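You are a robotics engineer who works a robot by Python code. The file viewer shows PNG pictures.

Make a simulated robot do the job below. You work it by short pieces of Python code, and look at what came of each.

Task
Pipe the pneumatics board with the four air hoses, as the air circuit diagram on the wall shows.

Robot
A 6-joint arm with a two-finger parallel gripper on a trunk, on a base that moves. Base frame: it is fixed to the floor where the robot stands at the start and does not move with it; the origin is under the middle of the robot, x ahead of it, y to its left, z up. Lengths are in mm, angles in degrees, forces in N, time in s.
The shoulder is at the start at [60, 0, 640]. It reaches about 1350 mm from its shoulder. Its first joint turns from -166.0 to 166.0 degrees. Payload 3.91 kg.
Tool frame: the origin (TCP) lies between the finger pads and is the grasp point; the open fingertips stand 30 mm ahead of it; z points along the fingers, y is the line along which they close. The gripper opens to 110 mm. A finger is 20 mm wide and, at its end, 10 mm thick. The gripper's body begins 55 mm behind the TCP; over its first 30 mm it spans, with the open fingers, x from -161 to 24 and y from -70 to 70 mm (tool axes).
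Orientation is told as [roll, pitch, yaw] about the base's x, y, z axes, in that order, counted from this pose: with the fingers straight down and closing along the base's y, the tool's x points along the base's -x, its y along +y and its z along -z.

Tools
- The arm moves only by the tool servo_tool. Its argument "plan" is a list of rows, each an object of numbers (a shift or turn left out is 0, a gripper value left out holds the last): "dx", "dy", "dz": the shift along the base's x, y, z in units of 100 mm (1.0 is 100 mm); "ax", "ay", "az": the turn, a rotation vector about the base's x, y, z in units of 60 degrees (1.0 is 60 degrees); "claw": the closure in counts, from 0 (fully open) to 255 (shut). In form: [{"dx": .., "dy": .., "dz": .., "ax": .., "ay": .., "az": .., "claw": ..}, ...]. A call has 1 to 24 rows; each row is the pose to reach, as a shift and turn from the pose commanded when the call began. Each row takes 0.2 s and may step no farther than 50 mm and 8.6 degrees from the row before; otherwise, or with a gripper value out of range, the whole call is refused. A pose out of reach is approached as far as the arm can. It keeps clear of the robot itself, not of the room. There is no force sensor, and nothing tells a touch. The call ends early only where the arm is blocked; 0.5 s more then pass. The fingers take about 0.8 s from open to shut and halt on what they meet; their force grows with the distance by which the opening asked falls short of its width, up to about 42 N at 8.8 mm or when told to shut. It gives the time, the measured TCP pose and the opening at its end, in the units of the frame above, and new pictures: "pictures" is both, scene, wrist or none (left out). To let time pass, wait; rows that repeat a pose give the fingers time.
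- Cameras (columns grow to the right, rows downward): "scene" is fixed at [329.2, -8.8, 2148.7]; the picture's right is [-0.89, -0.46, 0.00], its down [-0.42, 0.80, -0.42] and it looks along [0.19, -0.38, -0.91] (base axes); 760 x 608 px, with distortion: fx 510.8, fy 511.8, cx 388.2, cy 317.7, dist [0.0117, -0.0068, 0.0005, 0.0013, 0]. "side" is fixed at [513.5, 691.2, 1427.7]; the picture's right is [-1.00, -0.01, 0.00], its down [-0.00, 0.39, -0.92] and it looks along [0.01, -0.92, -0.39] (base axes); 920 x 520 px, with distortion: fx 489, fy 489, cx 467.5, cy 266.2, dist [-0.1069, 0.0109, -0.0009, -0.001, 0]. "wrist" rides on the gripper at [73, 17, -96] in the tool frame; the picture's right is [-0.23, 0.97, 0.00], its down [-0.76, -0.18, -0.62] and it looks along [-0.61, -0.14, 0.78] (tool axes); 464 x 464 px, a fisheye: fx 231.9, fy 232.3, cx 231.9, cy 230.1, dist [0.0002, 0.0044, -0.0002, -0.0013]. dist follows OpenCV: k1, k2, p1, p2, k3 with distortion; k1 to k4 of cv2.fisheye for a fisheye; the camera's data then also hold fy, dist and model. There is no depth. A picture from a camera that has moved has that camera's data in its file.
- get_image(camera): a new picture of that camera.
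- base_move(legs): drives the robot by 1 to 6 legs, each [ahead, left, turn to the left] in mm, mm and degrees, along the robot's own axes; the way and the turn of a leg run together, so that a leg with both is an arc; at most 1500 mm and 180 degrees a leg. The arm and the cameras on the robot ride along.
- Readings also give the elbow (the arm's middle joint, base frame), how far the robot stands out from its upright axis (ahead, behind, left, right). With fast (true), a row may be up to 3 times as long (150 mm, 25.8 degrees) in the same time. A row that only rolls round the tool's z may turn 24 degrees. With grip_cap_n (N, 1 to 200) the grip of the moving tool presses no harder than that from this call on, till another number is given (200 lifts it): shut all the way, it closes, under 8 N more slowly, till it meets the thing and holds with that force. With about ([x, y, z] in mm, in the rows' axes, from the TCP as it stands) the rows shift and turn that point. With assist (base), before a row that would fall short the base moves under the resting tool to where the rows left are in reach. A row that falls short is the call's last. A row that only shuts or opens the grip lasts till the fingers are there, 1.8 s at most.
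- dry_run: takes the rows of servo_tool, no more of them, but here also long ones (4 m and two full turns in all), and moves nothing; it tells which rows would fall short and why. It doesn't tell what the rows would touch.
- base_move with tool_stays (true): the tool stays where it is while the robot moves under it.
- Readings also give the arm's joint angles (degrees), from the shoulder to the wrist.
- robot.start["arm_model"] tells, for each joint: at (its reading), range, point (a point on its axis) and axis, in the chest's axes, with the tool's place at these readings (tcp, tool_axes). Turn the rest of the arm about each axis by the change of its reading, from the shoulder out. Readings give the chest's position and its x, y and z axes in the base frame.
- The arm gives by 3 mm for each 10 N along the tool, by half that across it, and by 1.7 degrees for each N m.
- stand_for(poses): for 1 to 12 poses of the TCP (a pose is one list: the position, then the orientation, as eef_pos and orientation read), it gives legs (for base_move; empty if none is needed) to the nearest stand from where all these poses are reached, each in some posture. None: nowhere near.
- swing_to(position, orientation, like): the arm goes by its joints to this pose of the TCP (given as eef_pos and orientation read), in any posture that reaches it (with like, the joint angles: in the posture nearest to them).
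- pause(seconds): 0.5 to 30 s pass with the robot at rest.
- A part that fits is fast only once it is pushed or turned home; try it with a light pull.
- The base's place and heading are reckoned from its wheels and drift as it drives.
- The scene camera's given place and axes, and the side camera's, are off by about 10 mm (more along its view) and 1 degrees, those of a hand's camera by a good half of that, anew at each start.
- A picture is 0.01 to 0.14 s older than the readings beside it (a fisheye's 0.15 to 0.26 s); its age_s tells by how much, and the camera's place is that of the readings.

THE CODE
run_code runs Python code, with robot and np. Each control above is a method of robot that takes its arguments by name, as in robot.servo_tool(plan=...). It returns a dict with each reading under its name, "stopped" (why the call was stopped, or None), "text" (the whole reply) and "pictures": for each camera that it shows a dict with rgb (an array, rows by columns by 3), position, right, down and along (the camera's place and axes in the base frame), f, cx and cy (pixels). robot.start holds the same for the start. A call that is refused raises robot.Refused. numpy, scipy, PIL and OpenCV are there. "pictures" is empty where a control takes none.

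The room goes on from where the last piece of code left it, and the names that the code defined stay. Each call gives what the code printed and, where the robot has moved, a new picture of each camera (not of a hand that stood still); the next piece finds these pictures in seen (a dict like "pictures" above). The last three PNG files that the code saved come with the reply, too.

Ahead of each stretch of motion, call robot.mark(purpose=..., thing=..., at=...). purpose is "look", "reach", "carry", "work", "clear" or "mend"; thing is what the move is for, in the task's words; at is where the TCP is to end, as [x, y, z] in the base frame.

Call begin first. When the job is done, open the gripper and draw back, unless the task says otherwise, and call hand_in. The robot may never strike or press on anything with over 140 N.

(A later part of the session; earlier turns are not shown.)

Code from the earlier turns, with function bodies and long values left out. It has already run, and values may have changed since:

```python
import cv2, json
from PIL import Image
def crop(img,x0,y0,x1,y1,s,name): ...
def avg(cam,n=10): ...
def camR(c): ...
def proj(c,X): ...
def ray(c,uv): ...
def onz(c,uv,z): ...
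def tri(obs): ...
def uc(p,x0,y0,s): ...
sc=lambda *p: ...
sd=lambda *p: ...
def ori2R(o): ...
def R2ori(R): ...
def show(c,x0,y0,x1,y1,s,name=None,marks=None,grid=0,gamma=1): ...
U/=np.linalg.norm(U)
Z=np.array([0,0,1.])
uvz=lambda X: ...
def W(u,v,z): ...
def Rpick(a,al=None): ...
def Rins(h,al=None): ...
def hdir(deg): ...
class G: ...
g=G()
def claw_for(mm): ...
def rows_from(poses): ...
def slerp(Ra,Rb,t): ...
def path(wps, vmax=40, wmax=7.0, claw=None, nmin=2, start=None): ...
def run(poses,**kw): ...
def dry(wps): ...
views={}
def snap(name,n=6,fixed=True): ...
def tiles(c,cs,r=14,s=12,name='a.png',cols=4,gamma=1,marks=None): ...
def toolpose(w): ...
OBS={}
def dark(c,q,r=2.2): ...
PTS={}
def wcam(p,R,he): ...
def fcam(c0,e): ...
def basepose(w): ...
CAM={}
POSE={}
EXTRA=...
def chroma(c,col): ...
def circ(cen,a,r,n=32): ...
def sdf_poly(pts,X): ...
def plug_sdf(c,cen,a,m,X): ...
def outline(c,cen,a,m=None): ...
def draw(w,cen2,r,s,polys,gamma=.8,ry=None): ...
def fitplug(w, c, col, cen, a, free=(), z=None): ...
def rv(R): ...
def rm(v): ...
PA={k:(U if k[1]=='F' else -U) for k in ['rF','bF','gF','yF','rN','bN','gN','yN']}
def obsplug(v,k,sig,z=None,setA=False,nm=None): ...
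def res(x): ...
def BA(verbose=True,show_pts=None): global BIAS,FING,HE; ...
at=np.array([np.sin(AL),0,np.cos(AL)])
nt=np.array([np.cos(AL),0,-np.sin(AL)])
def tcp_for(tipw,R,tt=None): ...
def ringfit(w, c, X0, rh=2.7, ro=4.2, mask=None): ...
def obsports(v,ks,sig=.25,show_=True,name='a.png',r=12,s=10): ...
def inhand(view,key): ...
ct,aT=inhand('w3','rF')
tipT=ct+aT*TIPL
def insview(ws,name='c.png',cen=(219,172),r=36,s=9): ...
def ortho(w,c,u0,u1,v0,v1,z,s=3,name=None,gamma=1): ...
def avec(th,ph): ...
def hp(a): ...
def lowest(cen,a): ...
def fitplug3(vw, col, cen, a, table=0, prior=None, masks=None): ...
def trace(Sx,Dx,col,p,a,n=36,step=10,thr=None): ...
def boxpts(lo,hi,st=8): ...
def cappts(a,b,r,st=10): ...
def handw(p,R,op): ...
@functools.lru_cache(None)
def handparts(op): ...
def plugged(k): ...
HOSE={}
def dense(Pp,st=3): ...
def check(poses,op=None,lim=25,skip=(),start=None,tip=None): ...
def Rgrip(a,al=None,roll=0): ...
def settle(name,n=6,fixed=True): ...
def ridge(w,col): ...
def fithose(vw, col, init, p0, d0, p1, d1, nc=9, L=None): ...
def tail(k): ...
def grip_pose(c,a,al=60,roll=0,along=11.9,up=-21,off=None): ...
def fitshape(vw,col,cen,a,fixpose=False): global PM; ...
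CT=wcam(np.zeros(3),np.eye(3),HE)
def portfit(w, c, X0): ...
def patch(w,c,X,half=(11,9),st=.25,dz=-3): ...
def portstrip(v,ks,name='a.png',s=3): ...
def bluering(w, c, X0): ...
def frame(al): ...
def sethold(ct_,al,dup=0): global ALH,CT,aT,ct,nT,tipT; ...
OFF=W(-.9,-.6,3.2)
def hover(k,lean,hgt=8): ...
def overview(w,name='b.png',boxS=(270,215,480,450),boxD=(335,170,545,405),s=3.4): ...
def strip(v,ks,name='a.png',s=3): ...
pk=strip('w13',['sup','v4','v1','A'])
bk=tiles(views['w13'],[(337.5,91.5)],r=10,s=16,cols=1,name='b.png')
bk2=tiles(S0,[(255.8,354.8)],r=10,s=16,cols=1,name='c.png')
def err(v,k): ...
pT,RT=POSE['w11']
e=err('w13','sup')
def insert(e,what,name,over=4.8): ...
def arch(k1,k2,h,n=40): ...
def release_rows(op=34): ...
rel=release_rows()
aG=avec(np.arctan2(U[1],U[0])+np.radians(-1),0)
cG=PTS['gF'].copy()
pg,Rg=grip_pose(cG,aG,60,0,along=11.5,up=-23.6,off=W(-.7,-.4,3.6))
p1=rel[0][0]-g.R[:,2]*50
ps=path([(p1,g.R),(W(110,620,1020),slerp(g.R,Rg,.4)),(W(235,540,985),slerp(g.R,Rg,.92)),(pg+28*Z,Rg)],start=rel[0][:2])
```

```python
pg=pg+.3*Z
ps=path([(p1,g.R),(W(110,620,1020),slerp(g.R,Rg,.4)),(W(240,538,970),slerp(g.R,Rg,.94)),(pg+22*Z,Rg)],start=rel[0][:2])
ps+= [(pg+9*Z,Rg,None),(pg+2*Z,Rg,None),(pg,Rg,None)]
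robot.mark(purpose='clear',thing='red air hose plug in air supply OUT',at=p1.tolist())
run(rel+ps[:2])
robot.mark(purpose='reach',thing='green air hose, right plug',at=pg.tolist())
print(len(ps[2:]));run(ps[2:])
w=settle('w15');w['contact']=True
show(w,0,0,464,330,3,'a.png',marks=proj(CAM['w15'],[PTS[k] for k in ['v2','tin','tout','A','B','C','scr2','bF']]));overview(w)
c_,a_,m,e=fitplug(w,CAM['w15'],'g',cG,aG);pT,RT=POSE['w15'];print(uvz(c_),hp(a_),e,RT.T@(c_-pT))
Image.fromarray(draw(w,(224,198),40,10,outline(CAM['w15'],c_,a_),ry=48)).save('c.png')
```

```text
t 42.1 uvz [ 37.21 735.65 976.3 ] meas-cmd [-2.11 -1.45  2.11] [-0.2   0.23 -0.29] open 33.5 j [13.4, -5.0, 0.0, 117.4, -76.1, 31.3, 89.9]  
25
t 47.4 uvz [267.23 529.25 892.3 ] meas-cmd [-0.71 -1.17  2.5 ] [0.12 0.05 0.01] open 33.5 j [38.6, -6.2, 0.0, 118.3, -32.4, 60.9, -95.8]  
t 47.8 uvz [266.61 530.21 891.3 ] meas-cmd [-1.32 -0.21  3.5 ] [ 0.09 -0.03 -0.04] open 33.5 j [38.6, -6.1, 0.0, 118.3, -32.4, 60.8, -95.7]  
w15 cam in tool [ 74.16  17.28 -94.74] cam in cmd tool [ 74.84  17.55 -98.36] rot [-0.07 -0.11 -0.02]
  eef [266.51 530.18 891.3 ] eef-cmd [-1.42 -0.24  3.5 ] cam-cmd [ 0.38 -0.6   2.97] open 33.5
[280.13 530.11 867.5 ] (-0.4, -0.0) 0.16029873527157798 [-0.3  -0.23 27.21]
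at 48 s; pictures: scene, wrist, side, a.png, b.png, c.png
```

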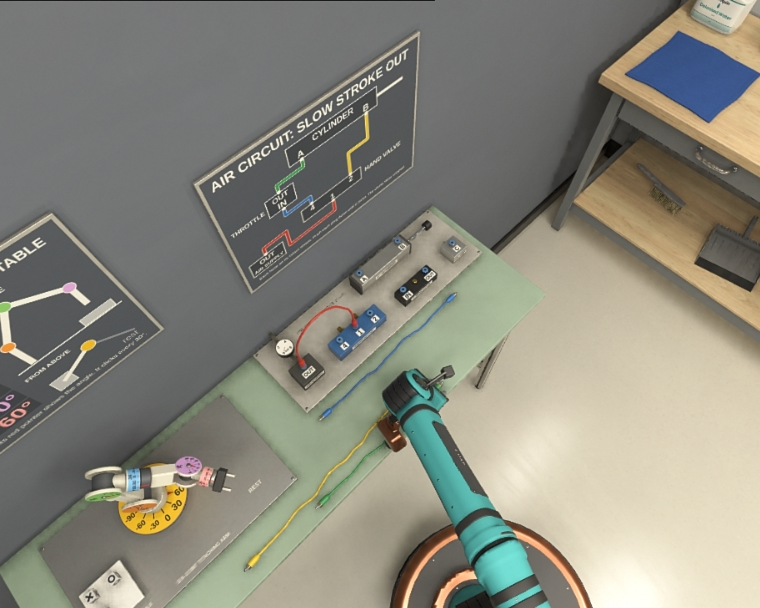

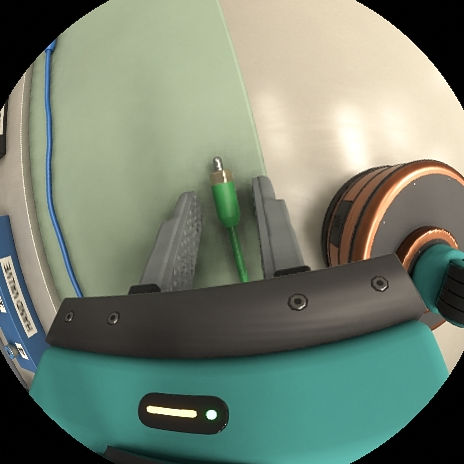

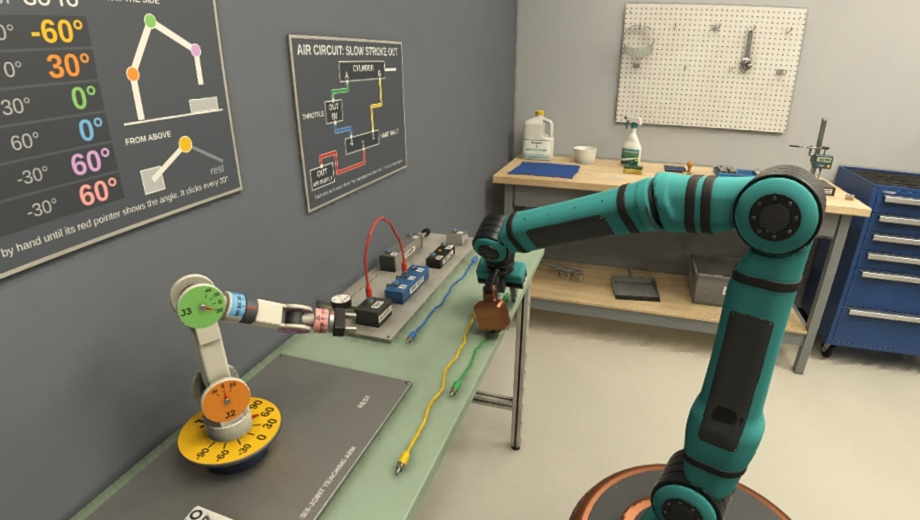

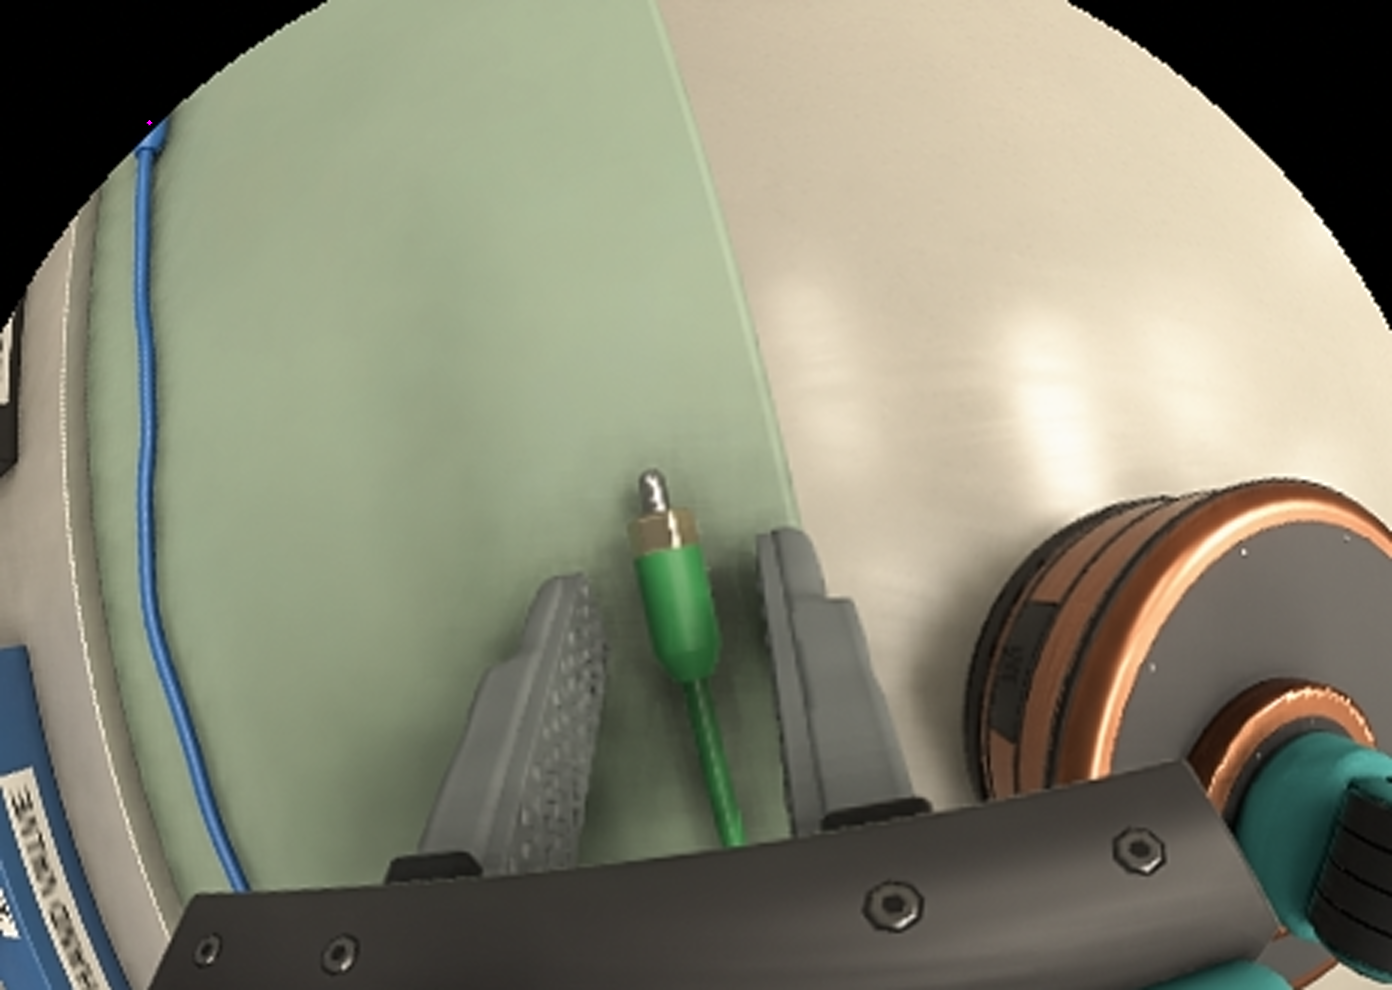

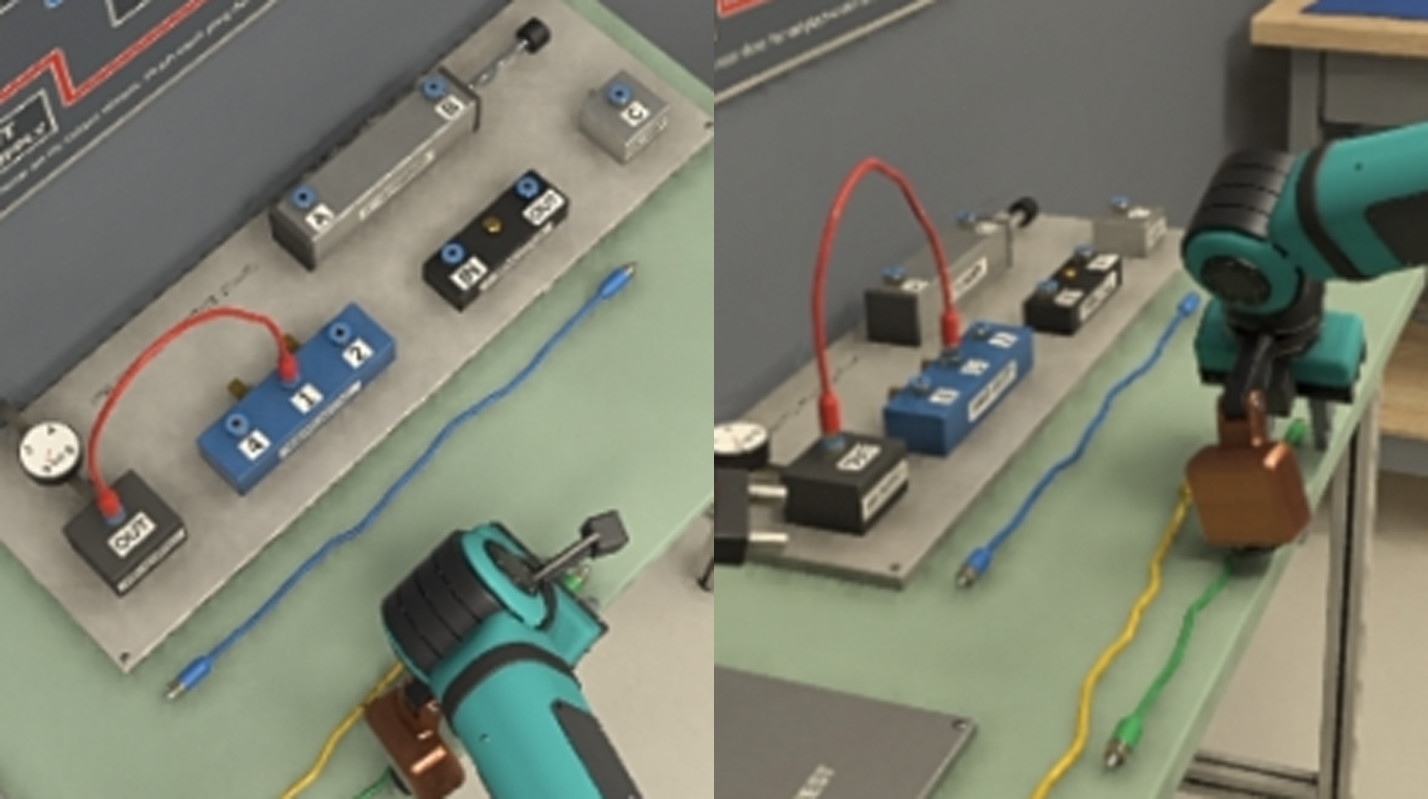

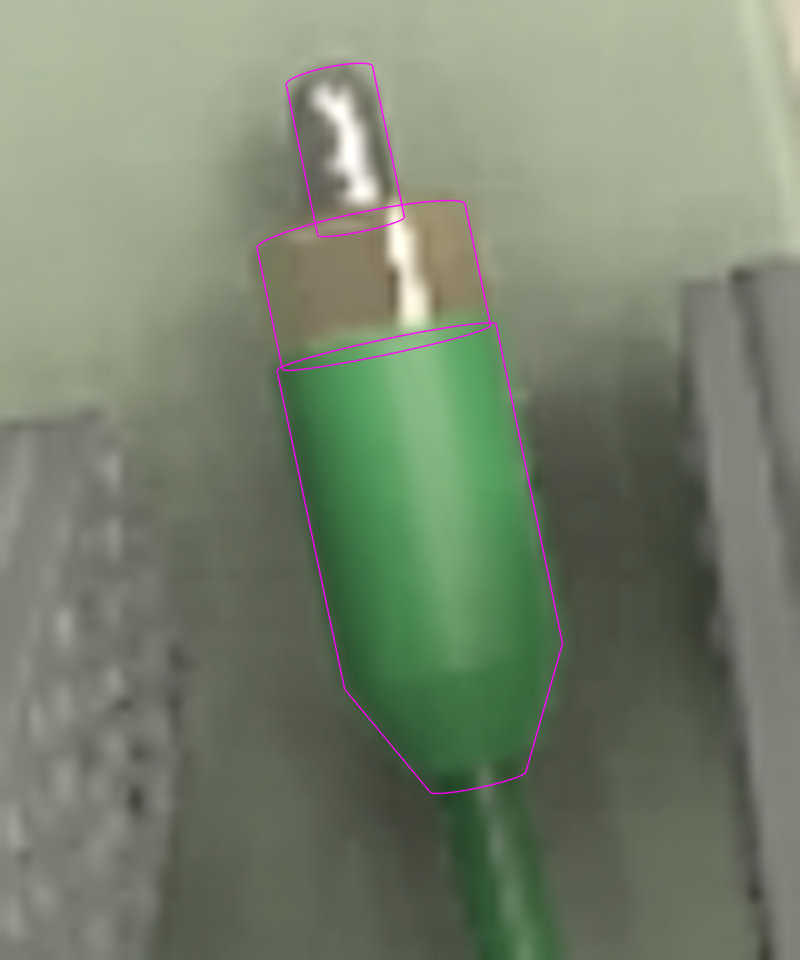

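```python
sethold(13.4*at-23.9*nt,60.0)
ph,Ri=hover('tout',0);Ra=g.R.copy();HOSE.pop('green')
ps=path([(g.p+W(18,4,42),slerp(Ra,Ri,.06)),(W(410,555,980),slerp(Ra,Ri,.55)),(W(485,630,992),slerp(Ra,Ri,.9)),(ph+W(0,-30,25),Ri),(ph,Ri)]);check(ps,op=13,tip=tipT)
run([(g.p,g.R,255)])
robot.mark(purpose='carry',thing='green air hose to throttle OUT',at=ph.tolist())
if 10<g.last['opening']<15:
    run(ps)
    w=settle('w16',n=10)
    show(w,0,0,464,330,3,'a.png',marks=proj(CAM['w16'],[PTS[k] for k in ['sup','v4','v1','v2','tin','tout','A','B','C','scr2']]));overview(w)
    Image.fromarray(draw(w,(222,185),36,10,outline(CT,ct,aT),gamma=.65,ry=52)).save('c.png')
```

```text
hold: along 13.4 up -23.9 alpha 60.0
rows 21 near: [((5.8, 0), ('finger', 'table')), ((8.2, 20), ('tip', 'p_tout')), ((12.7, 0), ('tip', 'table')), ((16.7, 20), ('tip', 'throttle'))]
t 48.9 uvz [267.28 530.74 890.2 ] meas-cmd [-0.65  0.32  2.4 ] [-0.07  0.11 -0.19] open 12.2 j [38.5, -6.1, 0.0, 118.3, -32.7, 60.9, -95.4]  
t 53.6 uvz [499.   754.57 955.4 ] meas-cmd [-1.03 -2.39 -0.26] [-0.25 -0.13  0.11] open 12.2 j [62.4, 14.9, 0.0, 94.5, 66.9, 41.7, -86.8]  
w16 cam in tool [ 74.    15.88 -96.29] cam in cmd tool [ 74.37  16.61 -98.5 ] rot [-0.11  0.21 -0.11]
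  eef [499.01 754.89 956.5 ] eef-cmd [-1.02 -2.07  0.84] cam-cmd [ 0.24 -2.91  0.62] open 12.2
at 54 s; pictures: scene, wrist, side, a.png, b.png, c.png
```

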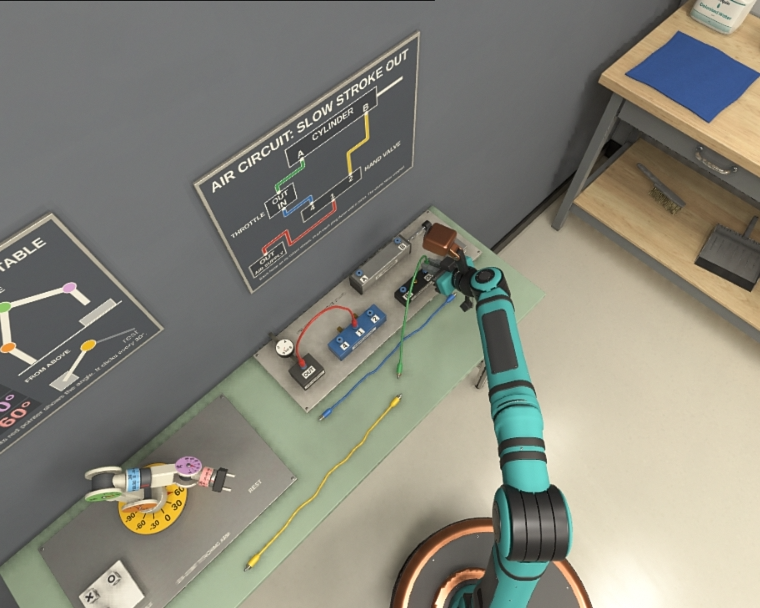

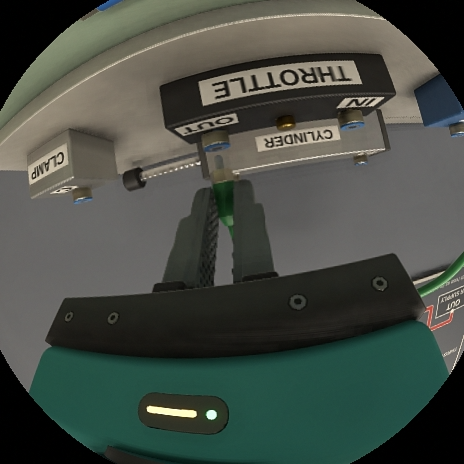

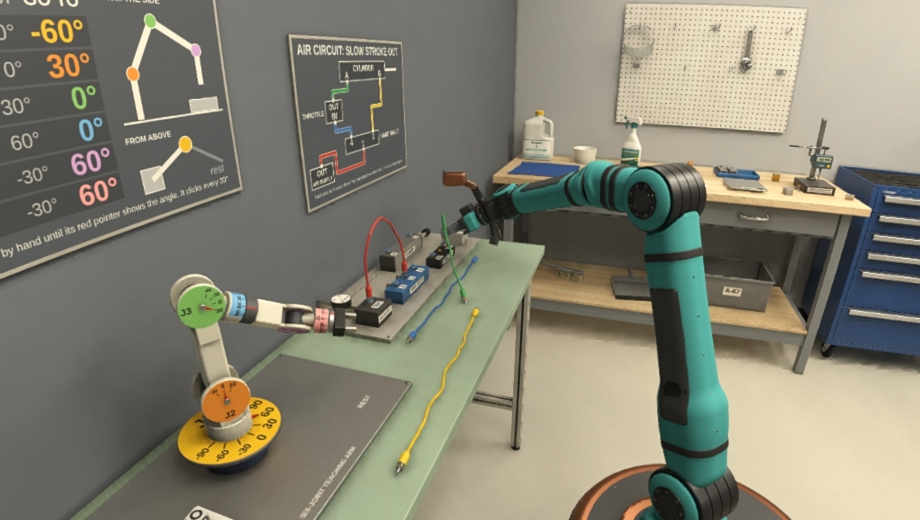

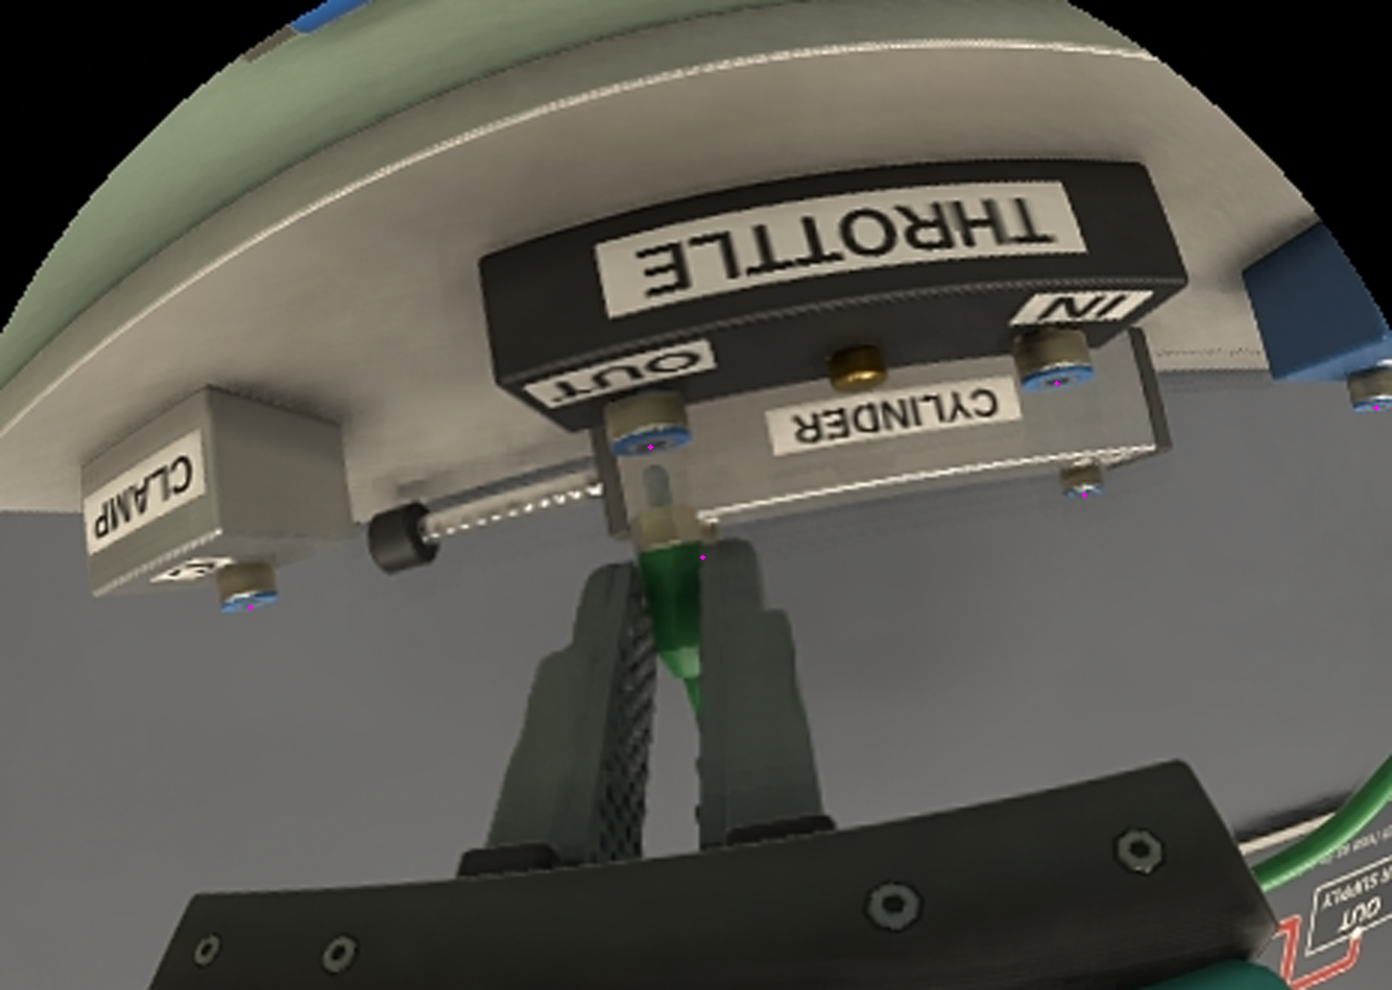

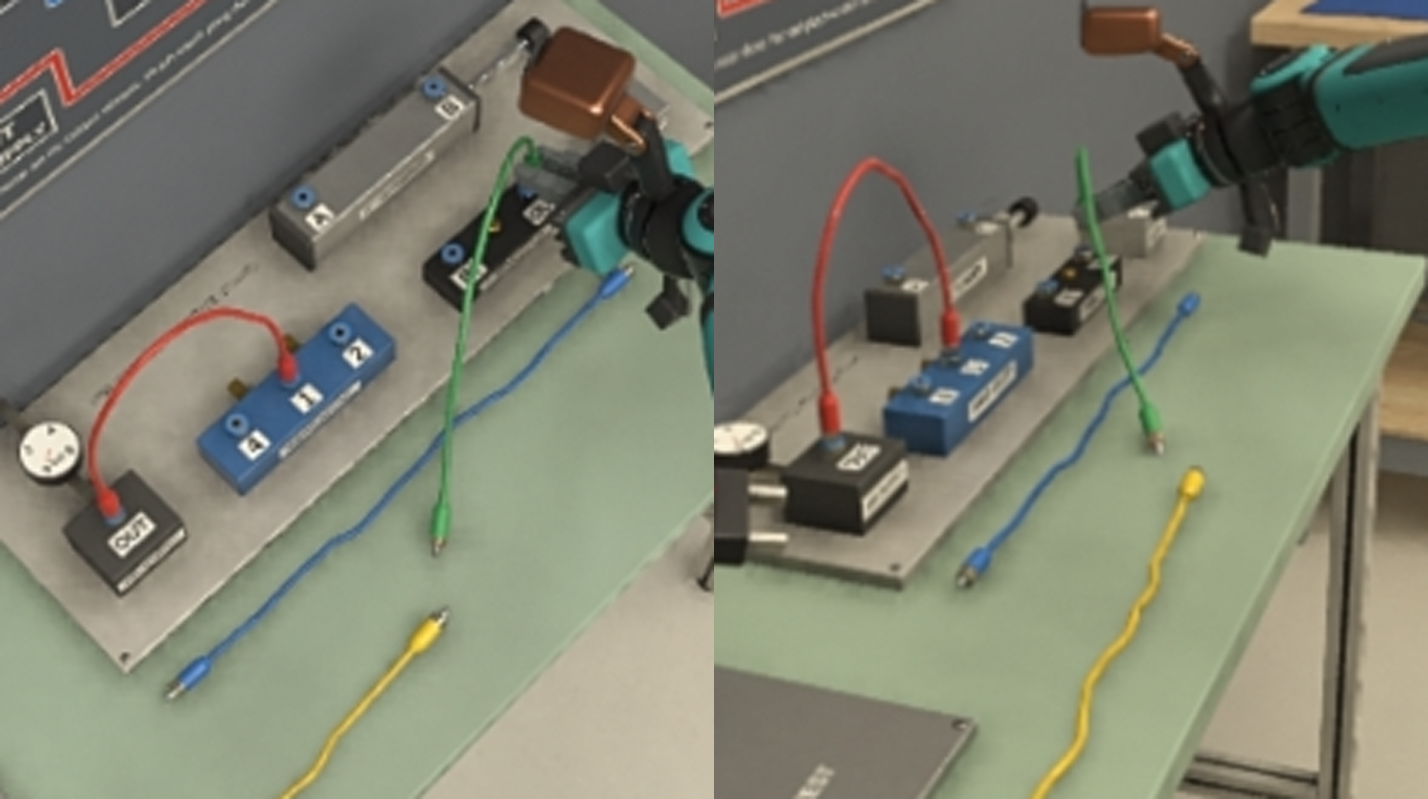

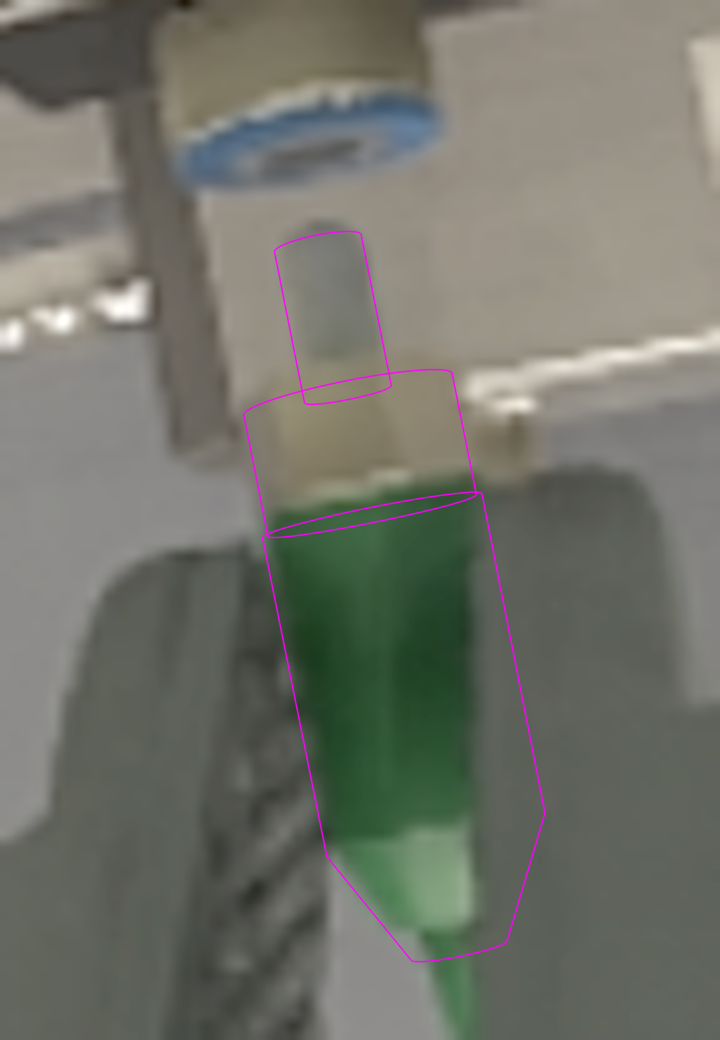

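```python
def rect(w,ct_,al,s=20,gamma=.6):
    a_,n_=frame(al);xs,ys=np.meshgrid(np.arange(-11,11,1/s),np.arange(31,-23,-1/s))
    q=proj(wcam(np.zeros(3),np.eye(3),HE),(ct_+xs[...,None]*np.array([0,1,0])+ys[...,None]*a_).reshape(-1,3)).astype(np.float32)
    im=cv2.remap(w['rgb'],q[:,0].reshape(xs.shape),q[:,1].reshape(xs.shape),cv2.INTER_CUBIC);im=np.ascontiguousarray((255*(im/255.)**gamma).astype(np.uint8))
    for y in (27.1,17.5,9.9,-9.9,-17.2): cv2.line(im,(0,int((31-y)*s)),(int(22*s),int((31-y)*s)),(255,0,255),1)
    for x in (-6.8,-2.7,2.7,6.8): cv2.line(im,(int((11+x)*s),0),(int((11+x)*s),int(2*s)),(255,0,255),1);cv2.line(im,(int((11+x)*s),int(7*s)),(int((11+x)*s),int(9*s)),(255,0,255),1);cv2.line(im,(int((11+x)*s),int(17*s)),(int((11+x)*s),int(19*s)),(255,0,255),1)
    return im
def ctof(al,along,up): a_,n_=frame(al);return along*a_+up*n_
REF=[rect(views['w5'],ctof(60.2,11.85,-24.4),60.2),rect(views['w13'],ctof(63.9,10.06,-19.66),63.9)]
Image.fromarray(np.hstack(REF+[rect(views['w16'],ctof(60,14.3,-24.4),60)])).save('b.png')
pk=strip('w16',['C','tout','tin','A','v2'],s=2.5)
```

```text
at 54 s; pictures: b.png, a.png
```

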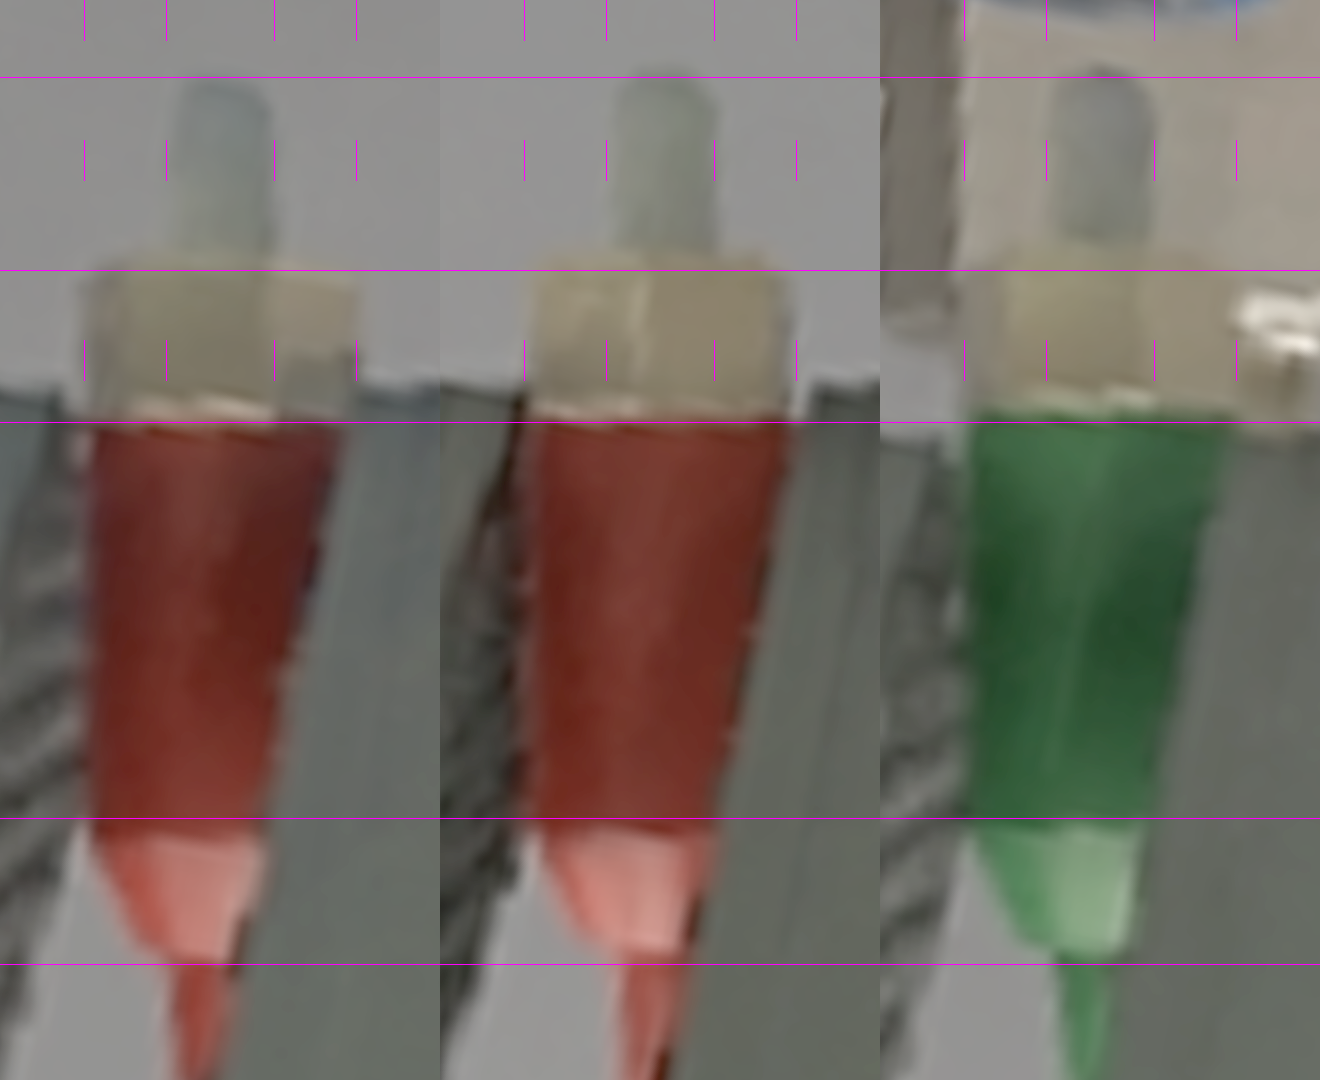

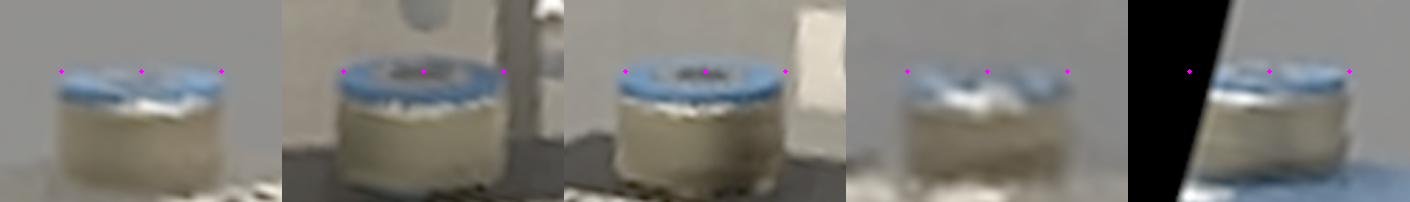

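```python
pk('C',142,78,.3);pk('tout',421,74);pk('tin',700,75);pk('A',990,77,.4);pk('v2',1268,73,.5)
BA(verbose=False,show_pts=['tin','tout','A','B','C','v2'])
sethold(ctof(60,14.7,-24.3),60.0)
e=err('w16','tout')
```

```text
C 0.1 -0.7
tout -0.2 -0.3
tin -0.5 -0.4
A 0.3 -0.6
v2 -0.1 -0.2
cost 61.5 n 303 HE [-3.65  4.37  2.22 -0.07  0.5   0.27] +- [0.29 0.21 0.41 0.08 0.07 0.06] fing [-0.38 -0.33  1.11] bias [-0.91 -0.76  2.02] [-0.01 -0.05 -0.12]
S [-2.1  -0.34 -8.05 -0.78  0.66  0.03] D [-4.07  2.61 -6.25 -0.18 -0.11 -0.3 ]
A [355.37 895.06 928.93] +- [0.59 0.45 0.47]
B [505.13 894.98 928.85] +- [0.69 0.75 0.52]
C [614.66 784.24 918.91] +- [0.57 0.97 0.54]
tin [410.85 780.01 910.6 ] +- [0.39 0.33 0.4 ]
tout [498.92 780.09 910.45] +- [0.43 0.47 0.41]
v2 [295.16 790.49 917.39] +- [0.42 0.36 0.4 ]
hold: along 14.7 up -24.3 alpha 60.0
tip-port uvz [ 0.45 -0.68  4.49] in hand: depth -0.68 side -0.46 axis [ 0.  0. -1.] true-cmd [-0.77 -1.91  1.05] port px res [ 0.01 -0.05]
at 54 s; pictures: none, as the robot has not moved
```

```python
def insert(e,what,name,hv,over=4.8):
    p0_=g.p-np.array([e[0],e[1],0]);h=e[2];z0=POSE[hv][0][2]-g.p[2]
    robot.mark(purpose='work',thing=what,at=(p0_-Z*(h+9.6)+OFF).tolist())
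    R=g.R
    r=run([(p0_-Z*max(h-4,1),R,None),(p0_-Z*h,R,None),(p0_-Z*(h+4.5),R,None)])
    lag=np.array(r['eef_pos'])[2]-g.p[2]-z0
    if lag>3.9 or r['stopped']:
        print('RESISTS EARLY',lag);w=settle(name);w['contact']=True;insview([w,w]);return False
    r=run([(p0_-Z*(h+8.5),R,None),(p0_-Z*(h+12),R,None),(p0_-Z*(h+9.6+over),R,None)])
    lag=np.array(r['eef_pos'])[2]-g.p[2]-z0;print('press lag',lag)
    if lag>over+2.2 or r['stopped']:
        print('NOT HOME');w=settle(name);w['contact']=True;insview([w,w]);return False
    run([(p0_-Z*(h+10),R,None),(p0_-Z*(h+6.5),R,None)])
    w=settle(name);w['contact']=True;print('pull lag',w['p'][2]-g.p[2]-z0)
    Image.fromarray(np.hstack([rect(views['w9'],ctof(60.2,11.85,-24.4),60.2,s=14),rect(w,ct,ALH,s=14),draw(w,(219,178),42,9,[],gamma=.65)])).save('c.png');return True
insert(e,'green air hose plug into throttle OUT','w17','w16')
w=views['w17'];S2=avg('scene',8);D2=avg('side',8)
Image.fromarray(np.hstack([show(S2,380,345,425,395,14),show(D2,440,270,485,320,14)])).save('a.png')
```

```text
t 55.2 uvz [498.02 756.04 949.9 ] meas-cmd [-1.57 -1.6   3.23] [-0.33 -0.21  0.02] open 12.2 j [62.3, 15.2, 0.0, 94.9, 67.8, 41.3, -87.8]  
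t 56.2 uvz [499.04 756.47 945.5 ] meas-cmd [-0.55 -1.17  8.73] [-0.55 -0.77 -0.06] open 12.2 j [62.3, 15.3, 0.0, 95.5, 69.3, 40.9, -89.3]  
press lag 7.683782179636978
NOT HOME
w17 cam in tool [ 73.06  16.26 -96.76] cam in cmd tool [  69.81   17.21 -100.37] rot [-0.21  0.08 -0.06]
  eef [498.55 756.   942.5 ] eef-cmd [-1.03 -1.64  5.73] cam-cmd [-0.04 -2.4   6.3 ] open 12.2
at 57 s; pictures: scene, wrist, side, c.png, a.png
```

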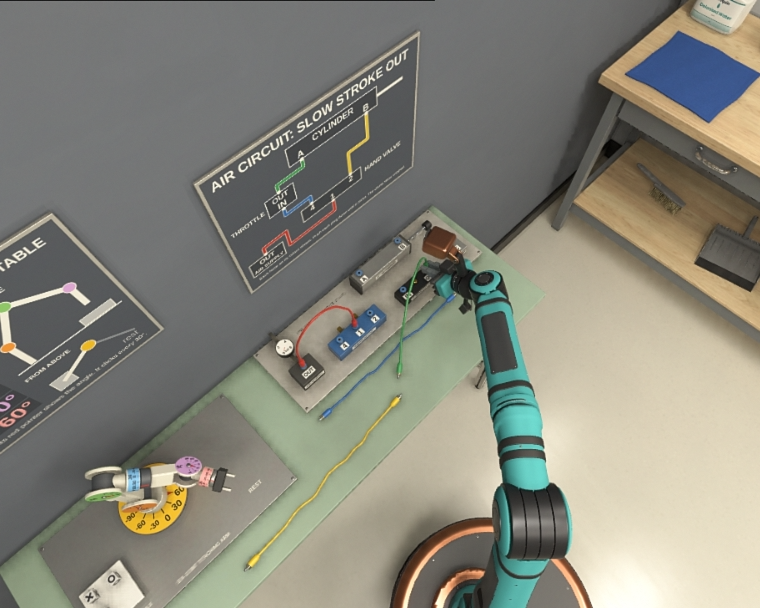

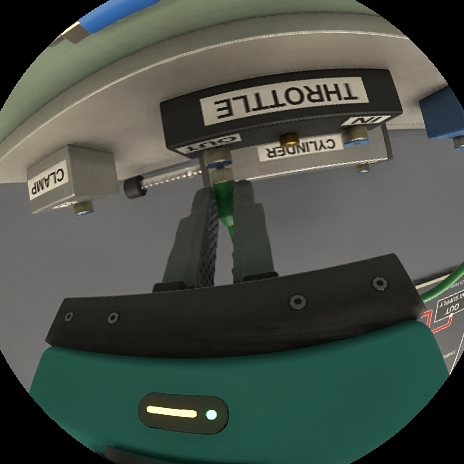

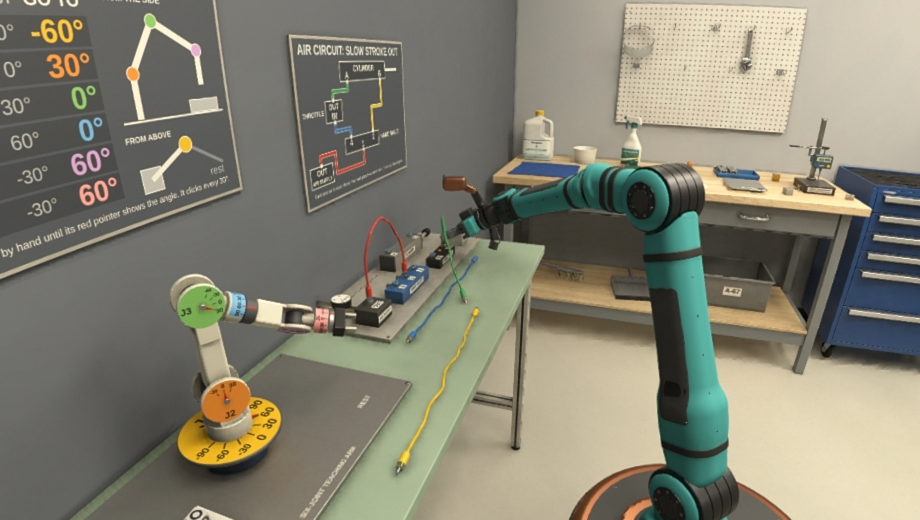

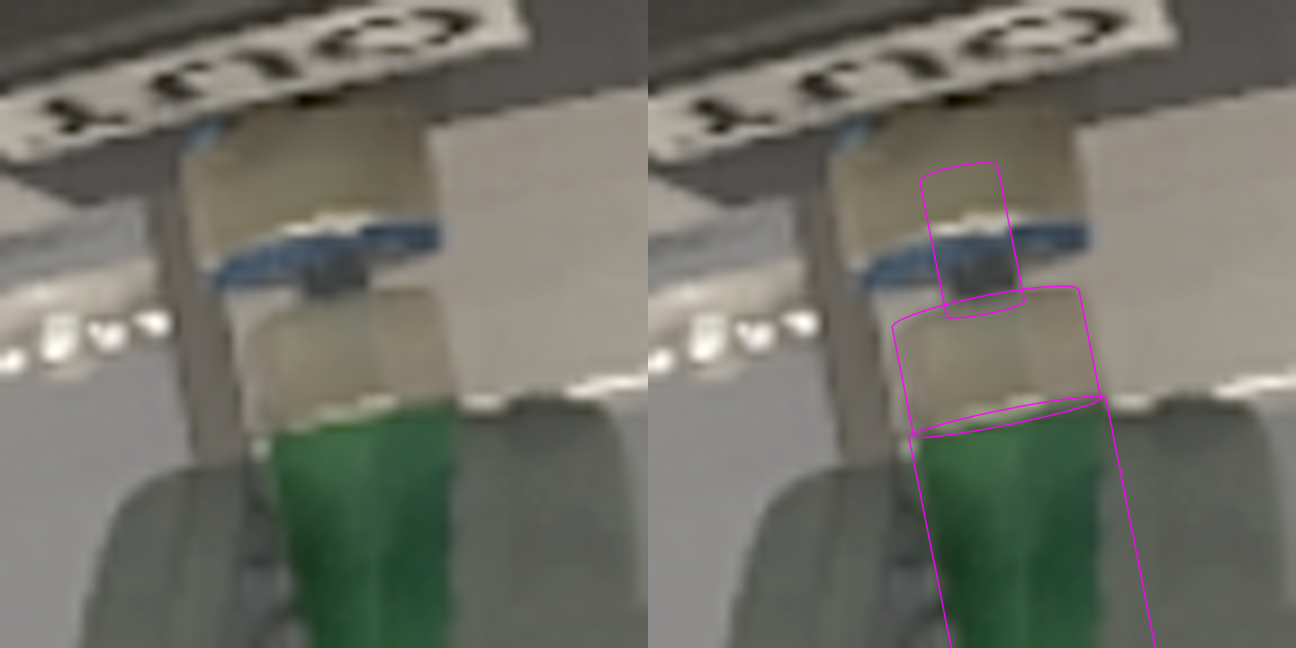

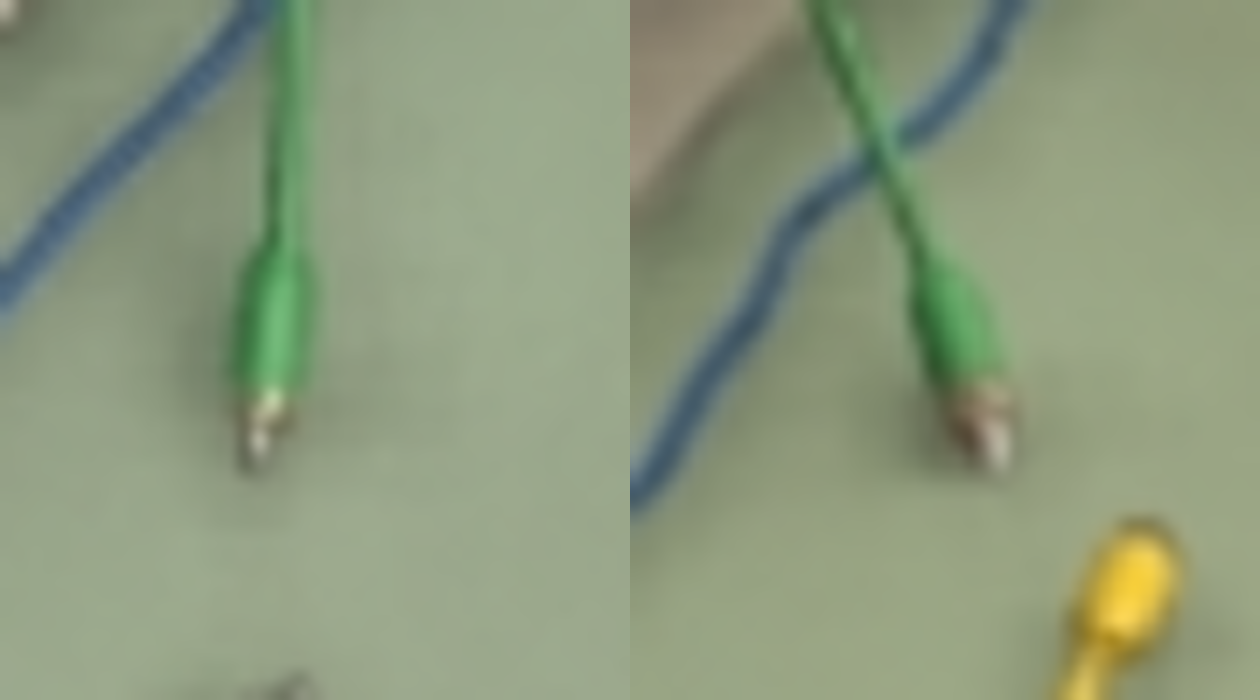

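```python
run([(g.p-1.5*Z,g.R,None)])
w=settle('w18',fixed=False);w['contact']=True
def seatview(w): Image.fromarray(np.hstack([rect(views['w9'],ctof(60.2,11.85,-24.4),60.2,s=14),rect(w,ct,ALH,s=14),draw(w,(219,178),42,9,[],gamma=.65)])).save('c.png')
seatview(w)
```

```text
t 57.1 uvz [498.52 756.1  942.4 ] meas-cmd [-1.06 -1.54  7.13] [-0.34 -0.42  0.11] open 12.2 j [62.3, 15.4, 0.0, 95.6, 69.1, 40.8, -89.2]  
w18 cam in tool [ 73.6   17.97 -94.06] cam in cmd tool [ 68.37  18.48 -98.88] rot [-0.28  0.16 -0.11]
  eef [498.99 755.93 943.3 ] eef-cmd [-0.59 -1.71  8.03] cam-cmd [-1.14 -0.43  6.98] open 12.2
at 58 s; pictures: scene, wrist, side, c.png
```

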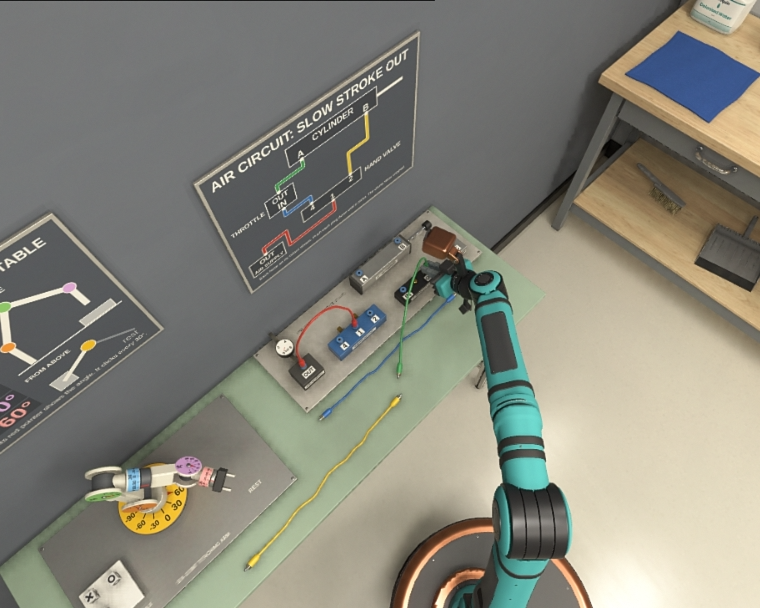

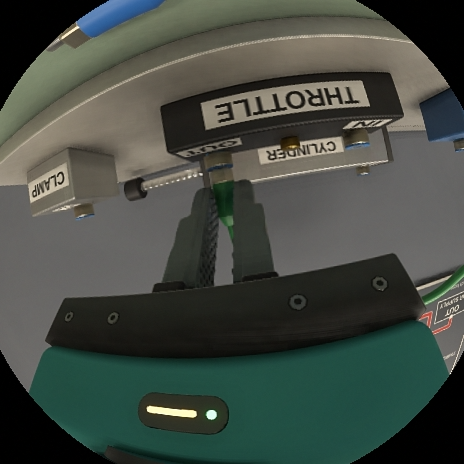

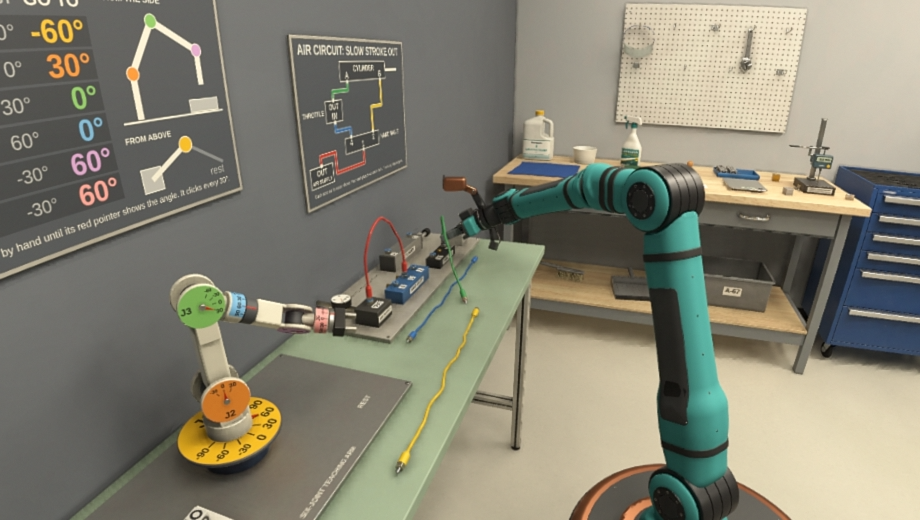

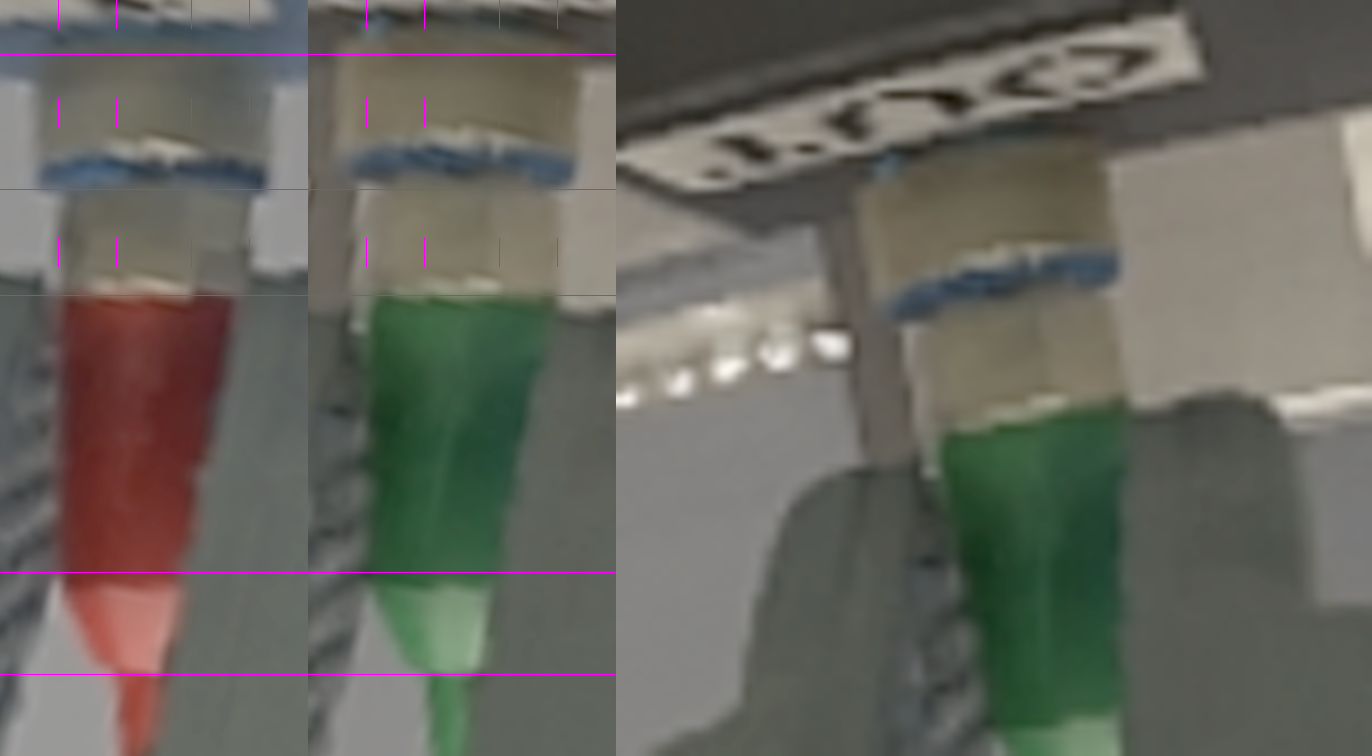

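```python
views['w18']['rgb']=avg('wrist',12)['rgb']
Image.fromarray(np.hstack([rect(views['w8'],ctof(60.2,11.85,-24.4),60.2,s=15)[:400],rect(views['w14'],ctof(63.9,10.06,-19.66),63.9,s=15)[:400],rect(views['w17'],ct,ALH,s=15)[:400],rect(views['w18'],ct,ALH,s=15)[:400]])).save('a.png')
Image.fromarray(np.hstack([rect(views['w16'],ct,ALH,s=20),rect(views['w18'],ct,ALH,s=20),rect(views['w8'],ctof(60.2,11.85,-24.4),60.2,s=20)])).save('b.png')
```

```text
at 58 s; pictures: a.png, b.png
```

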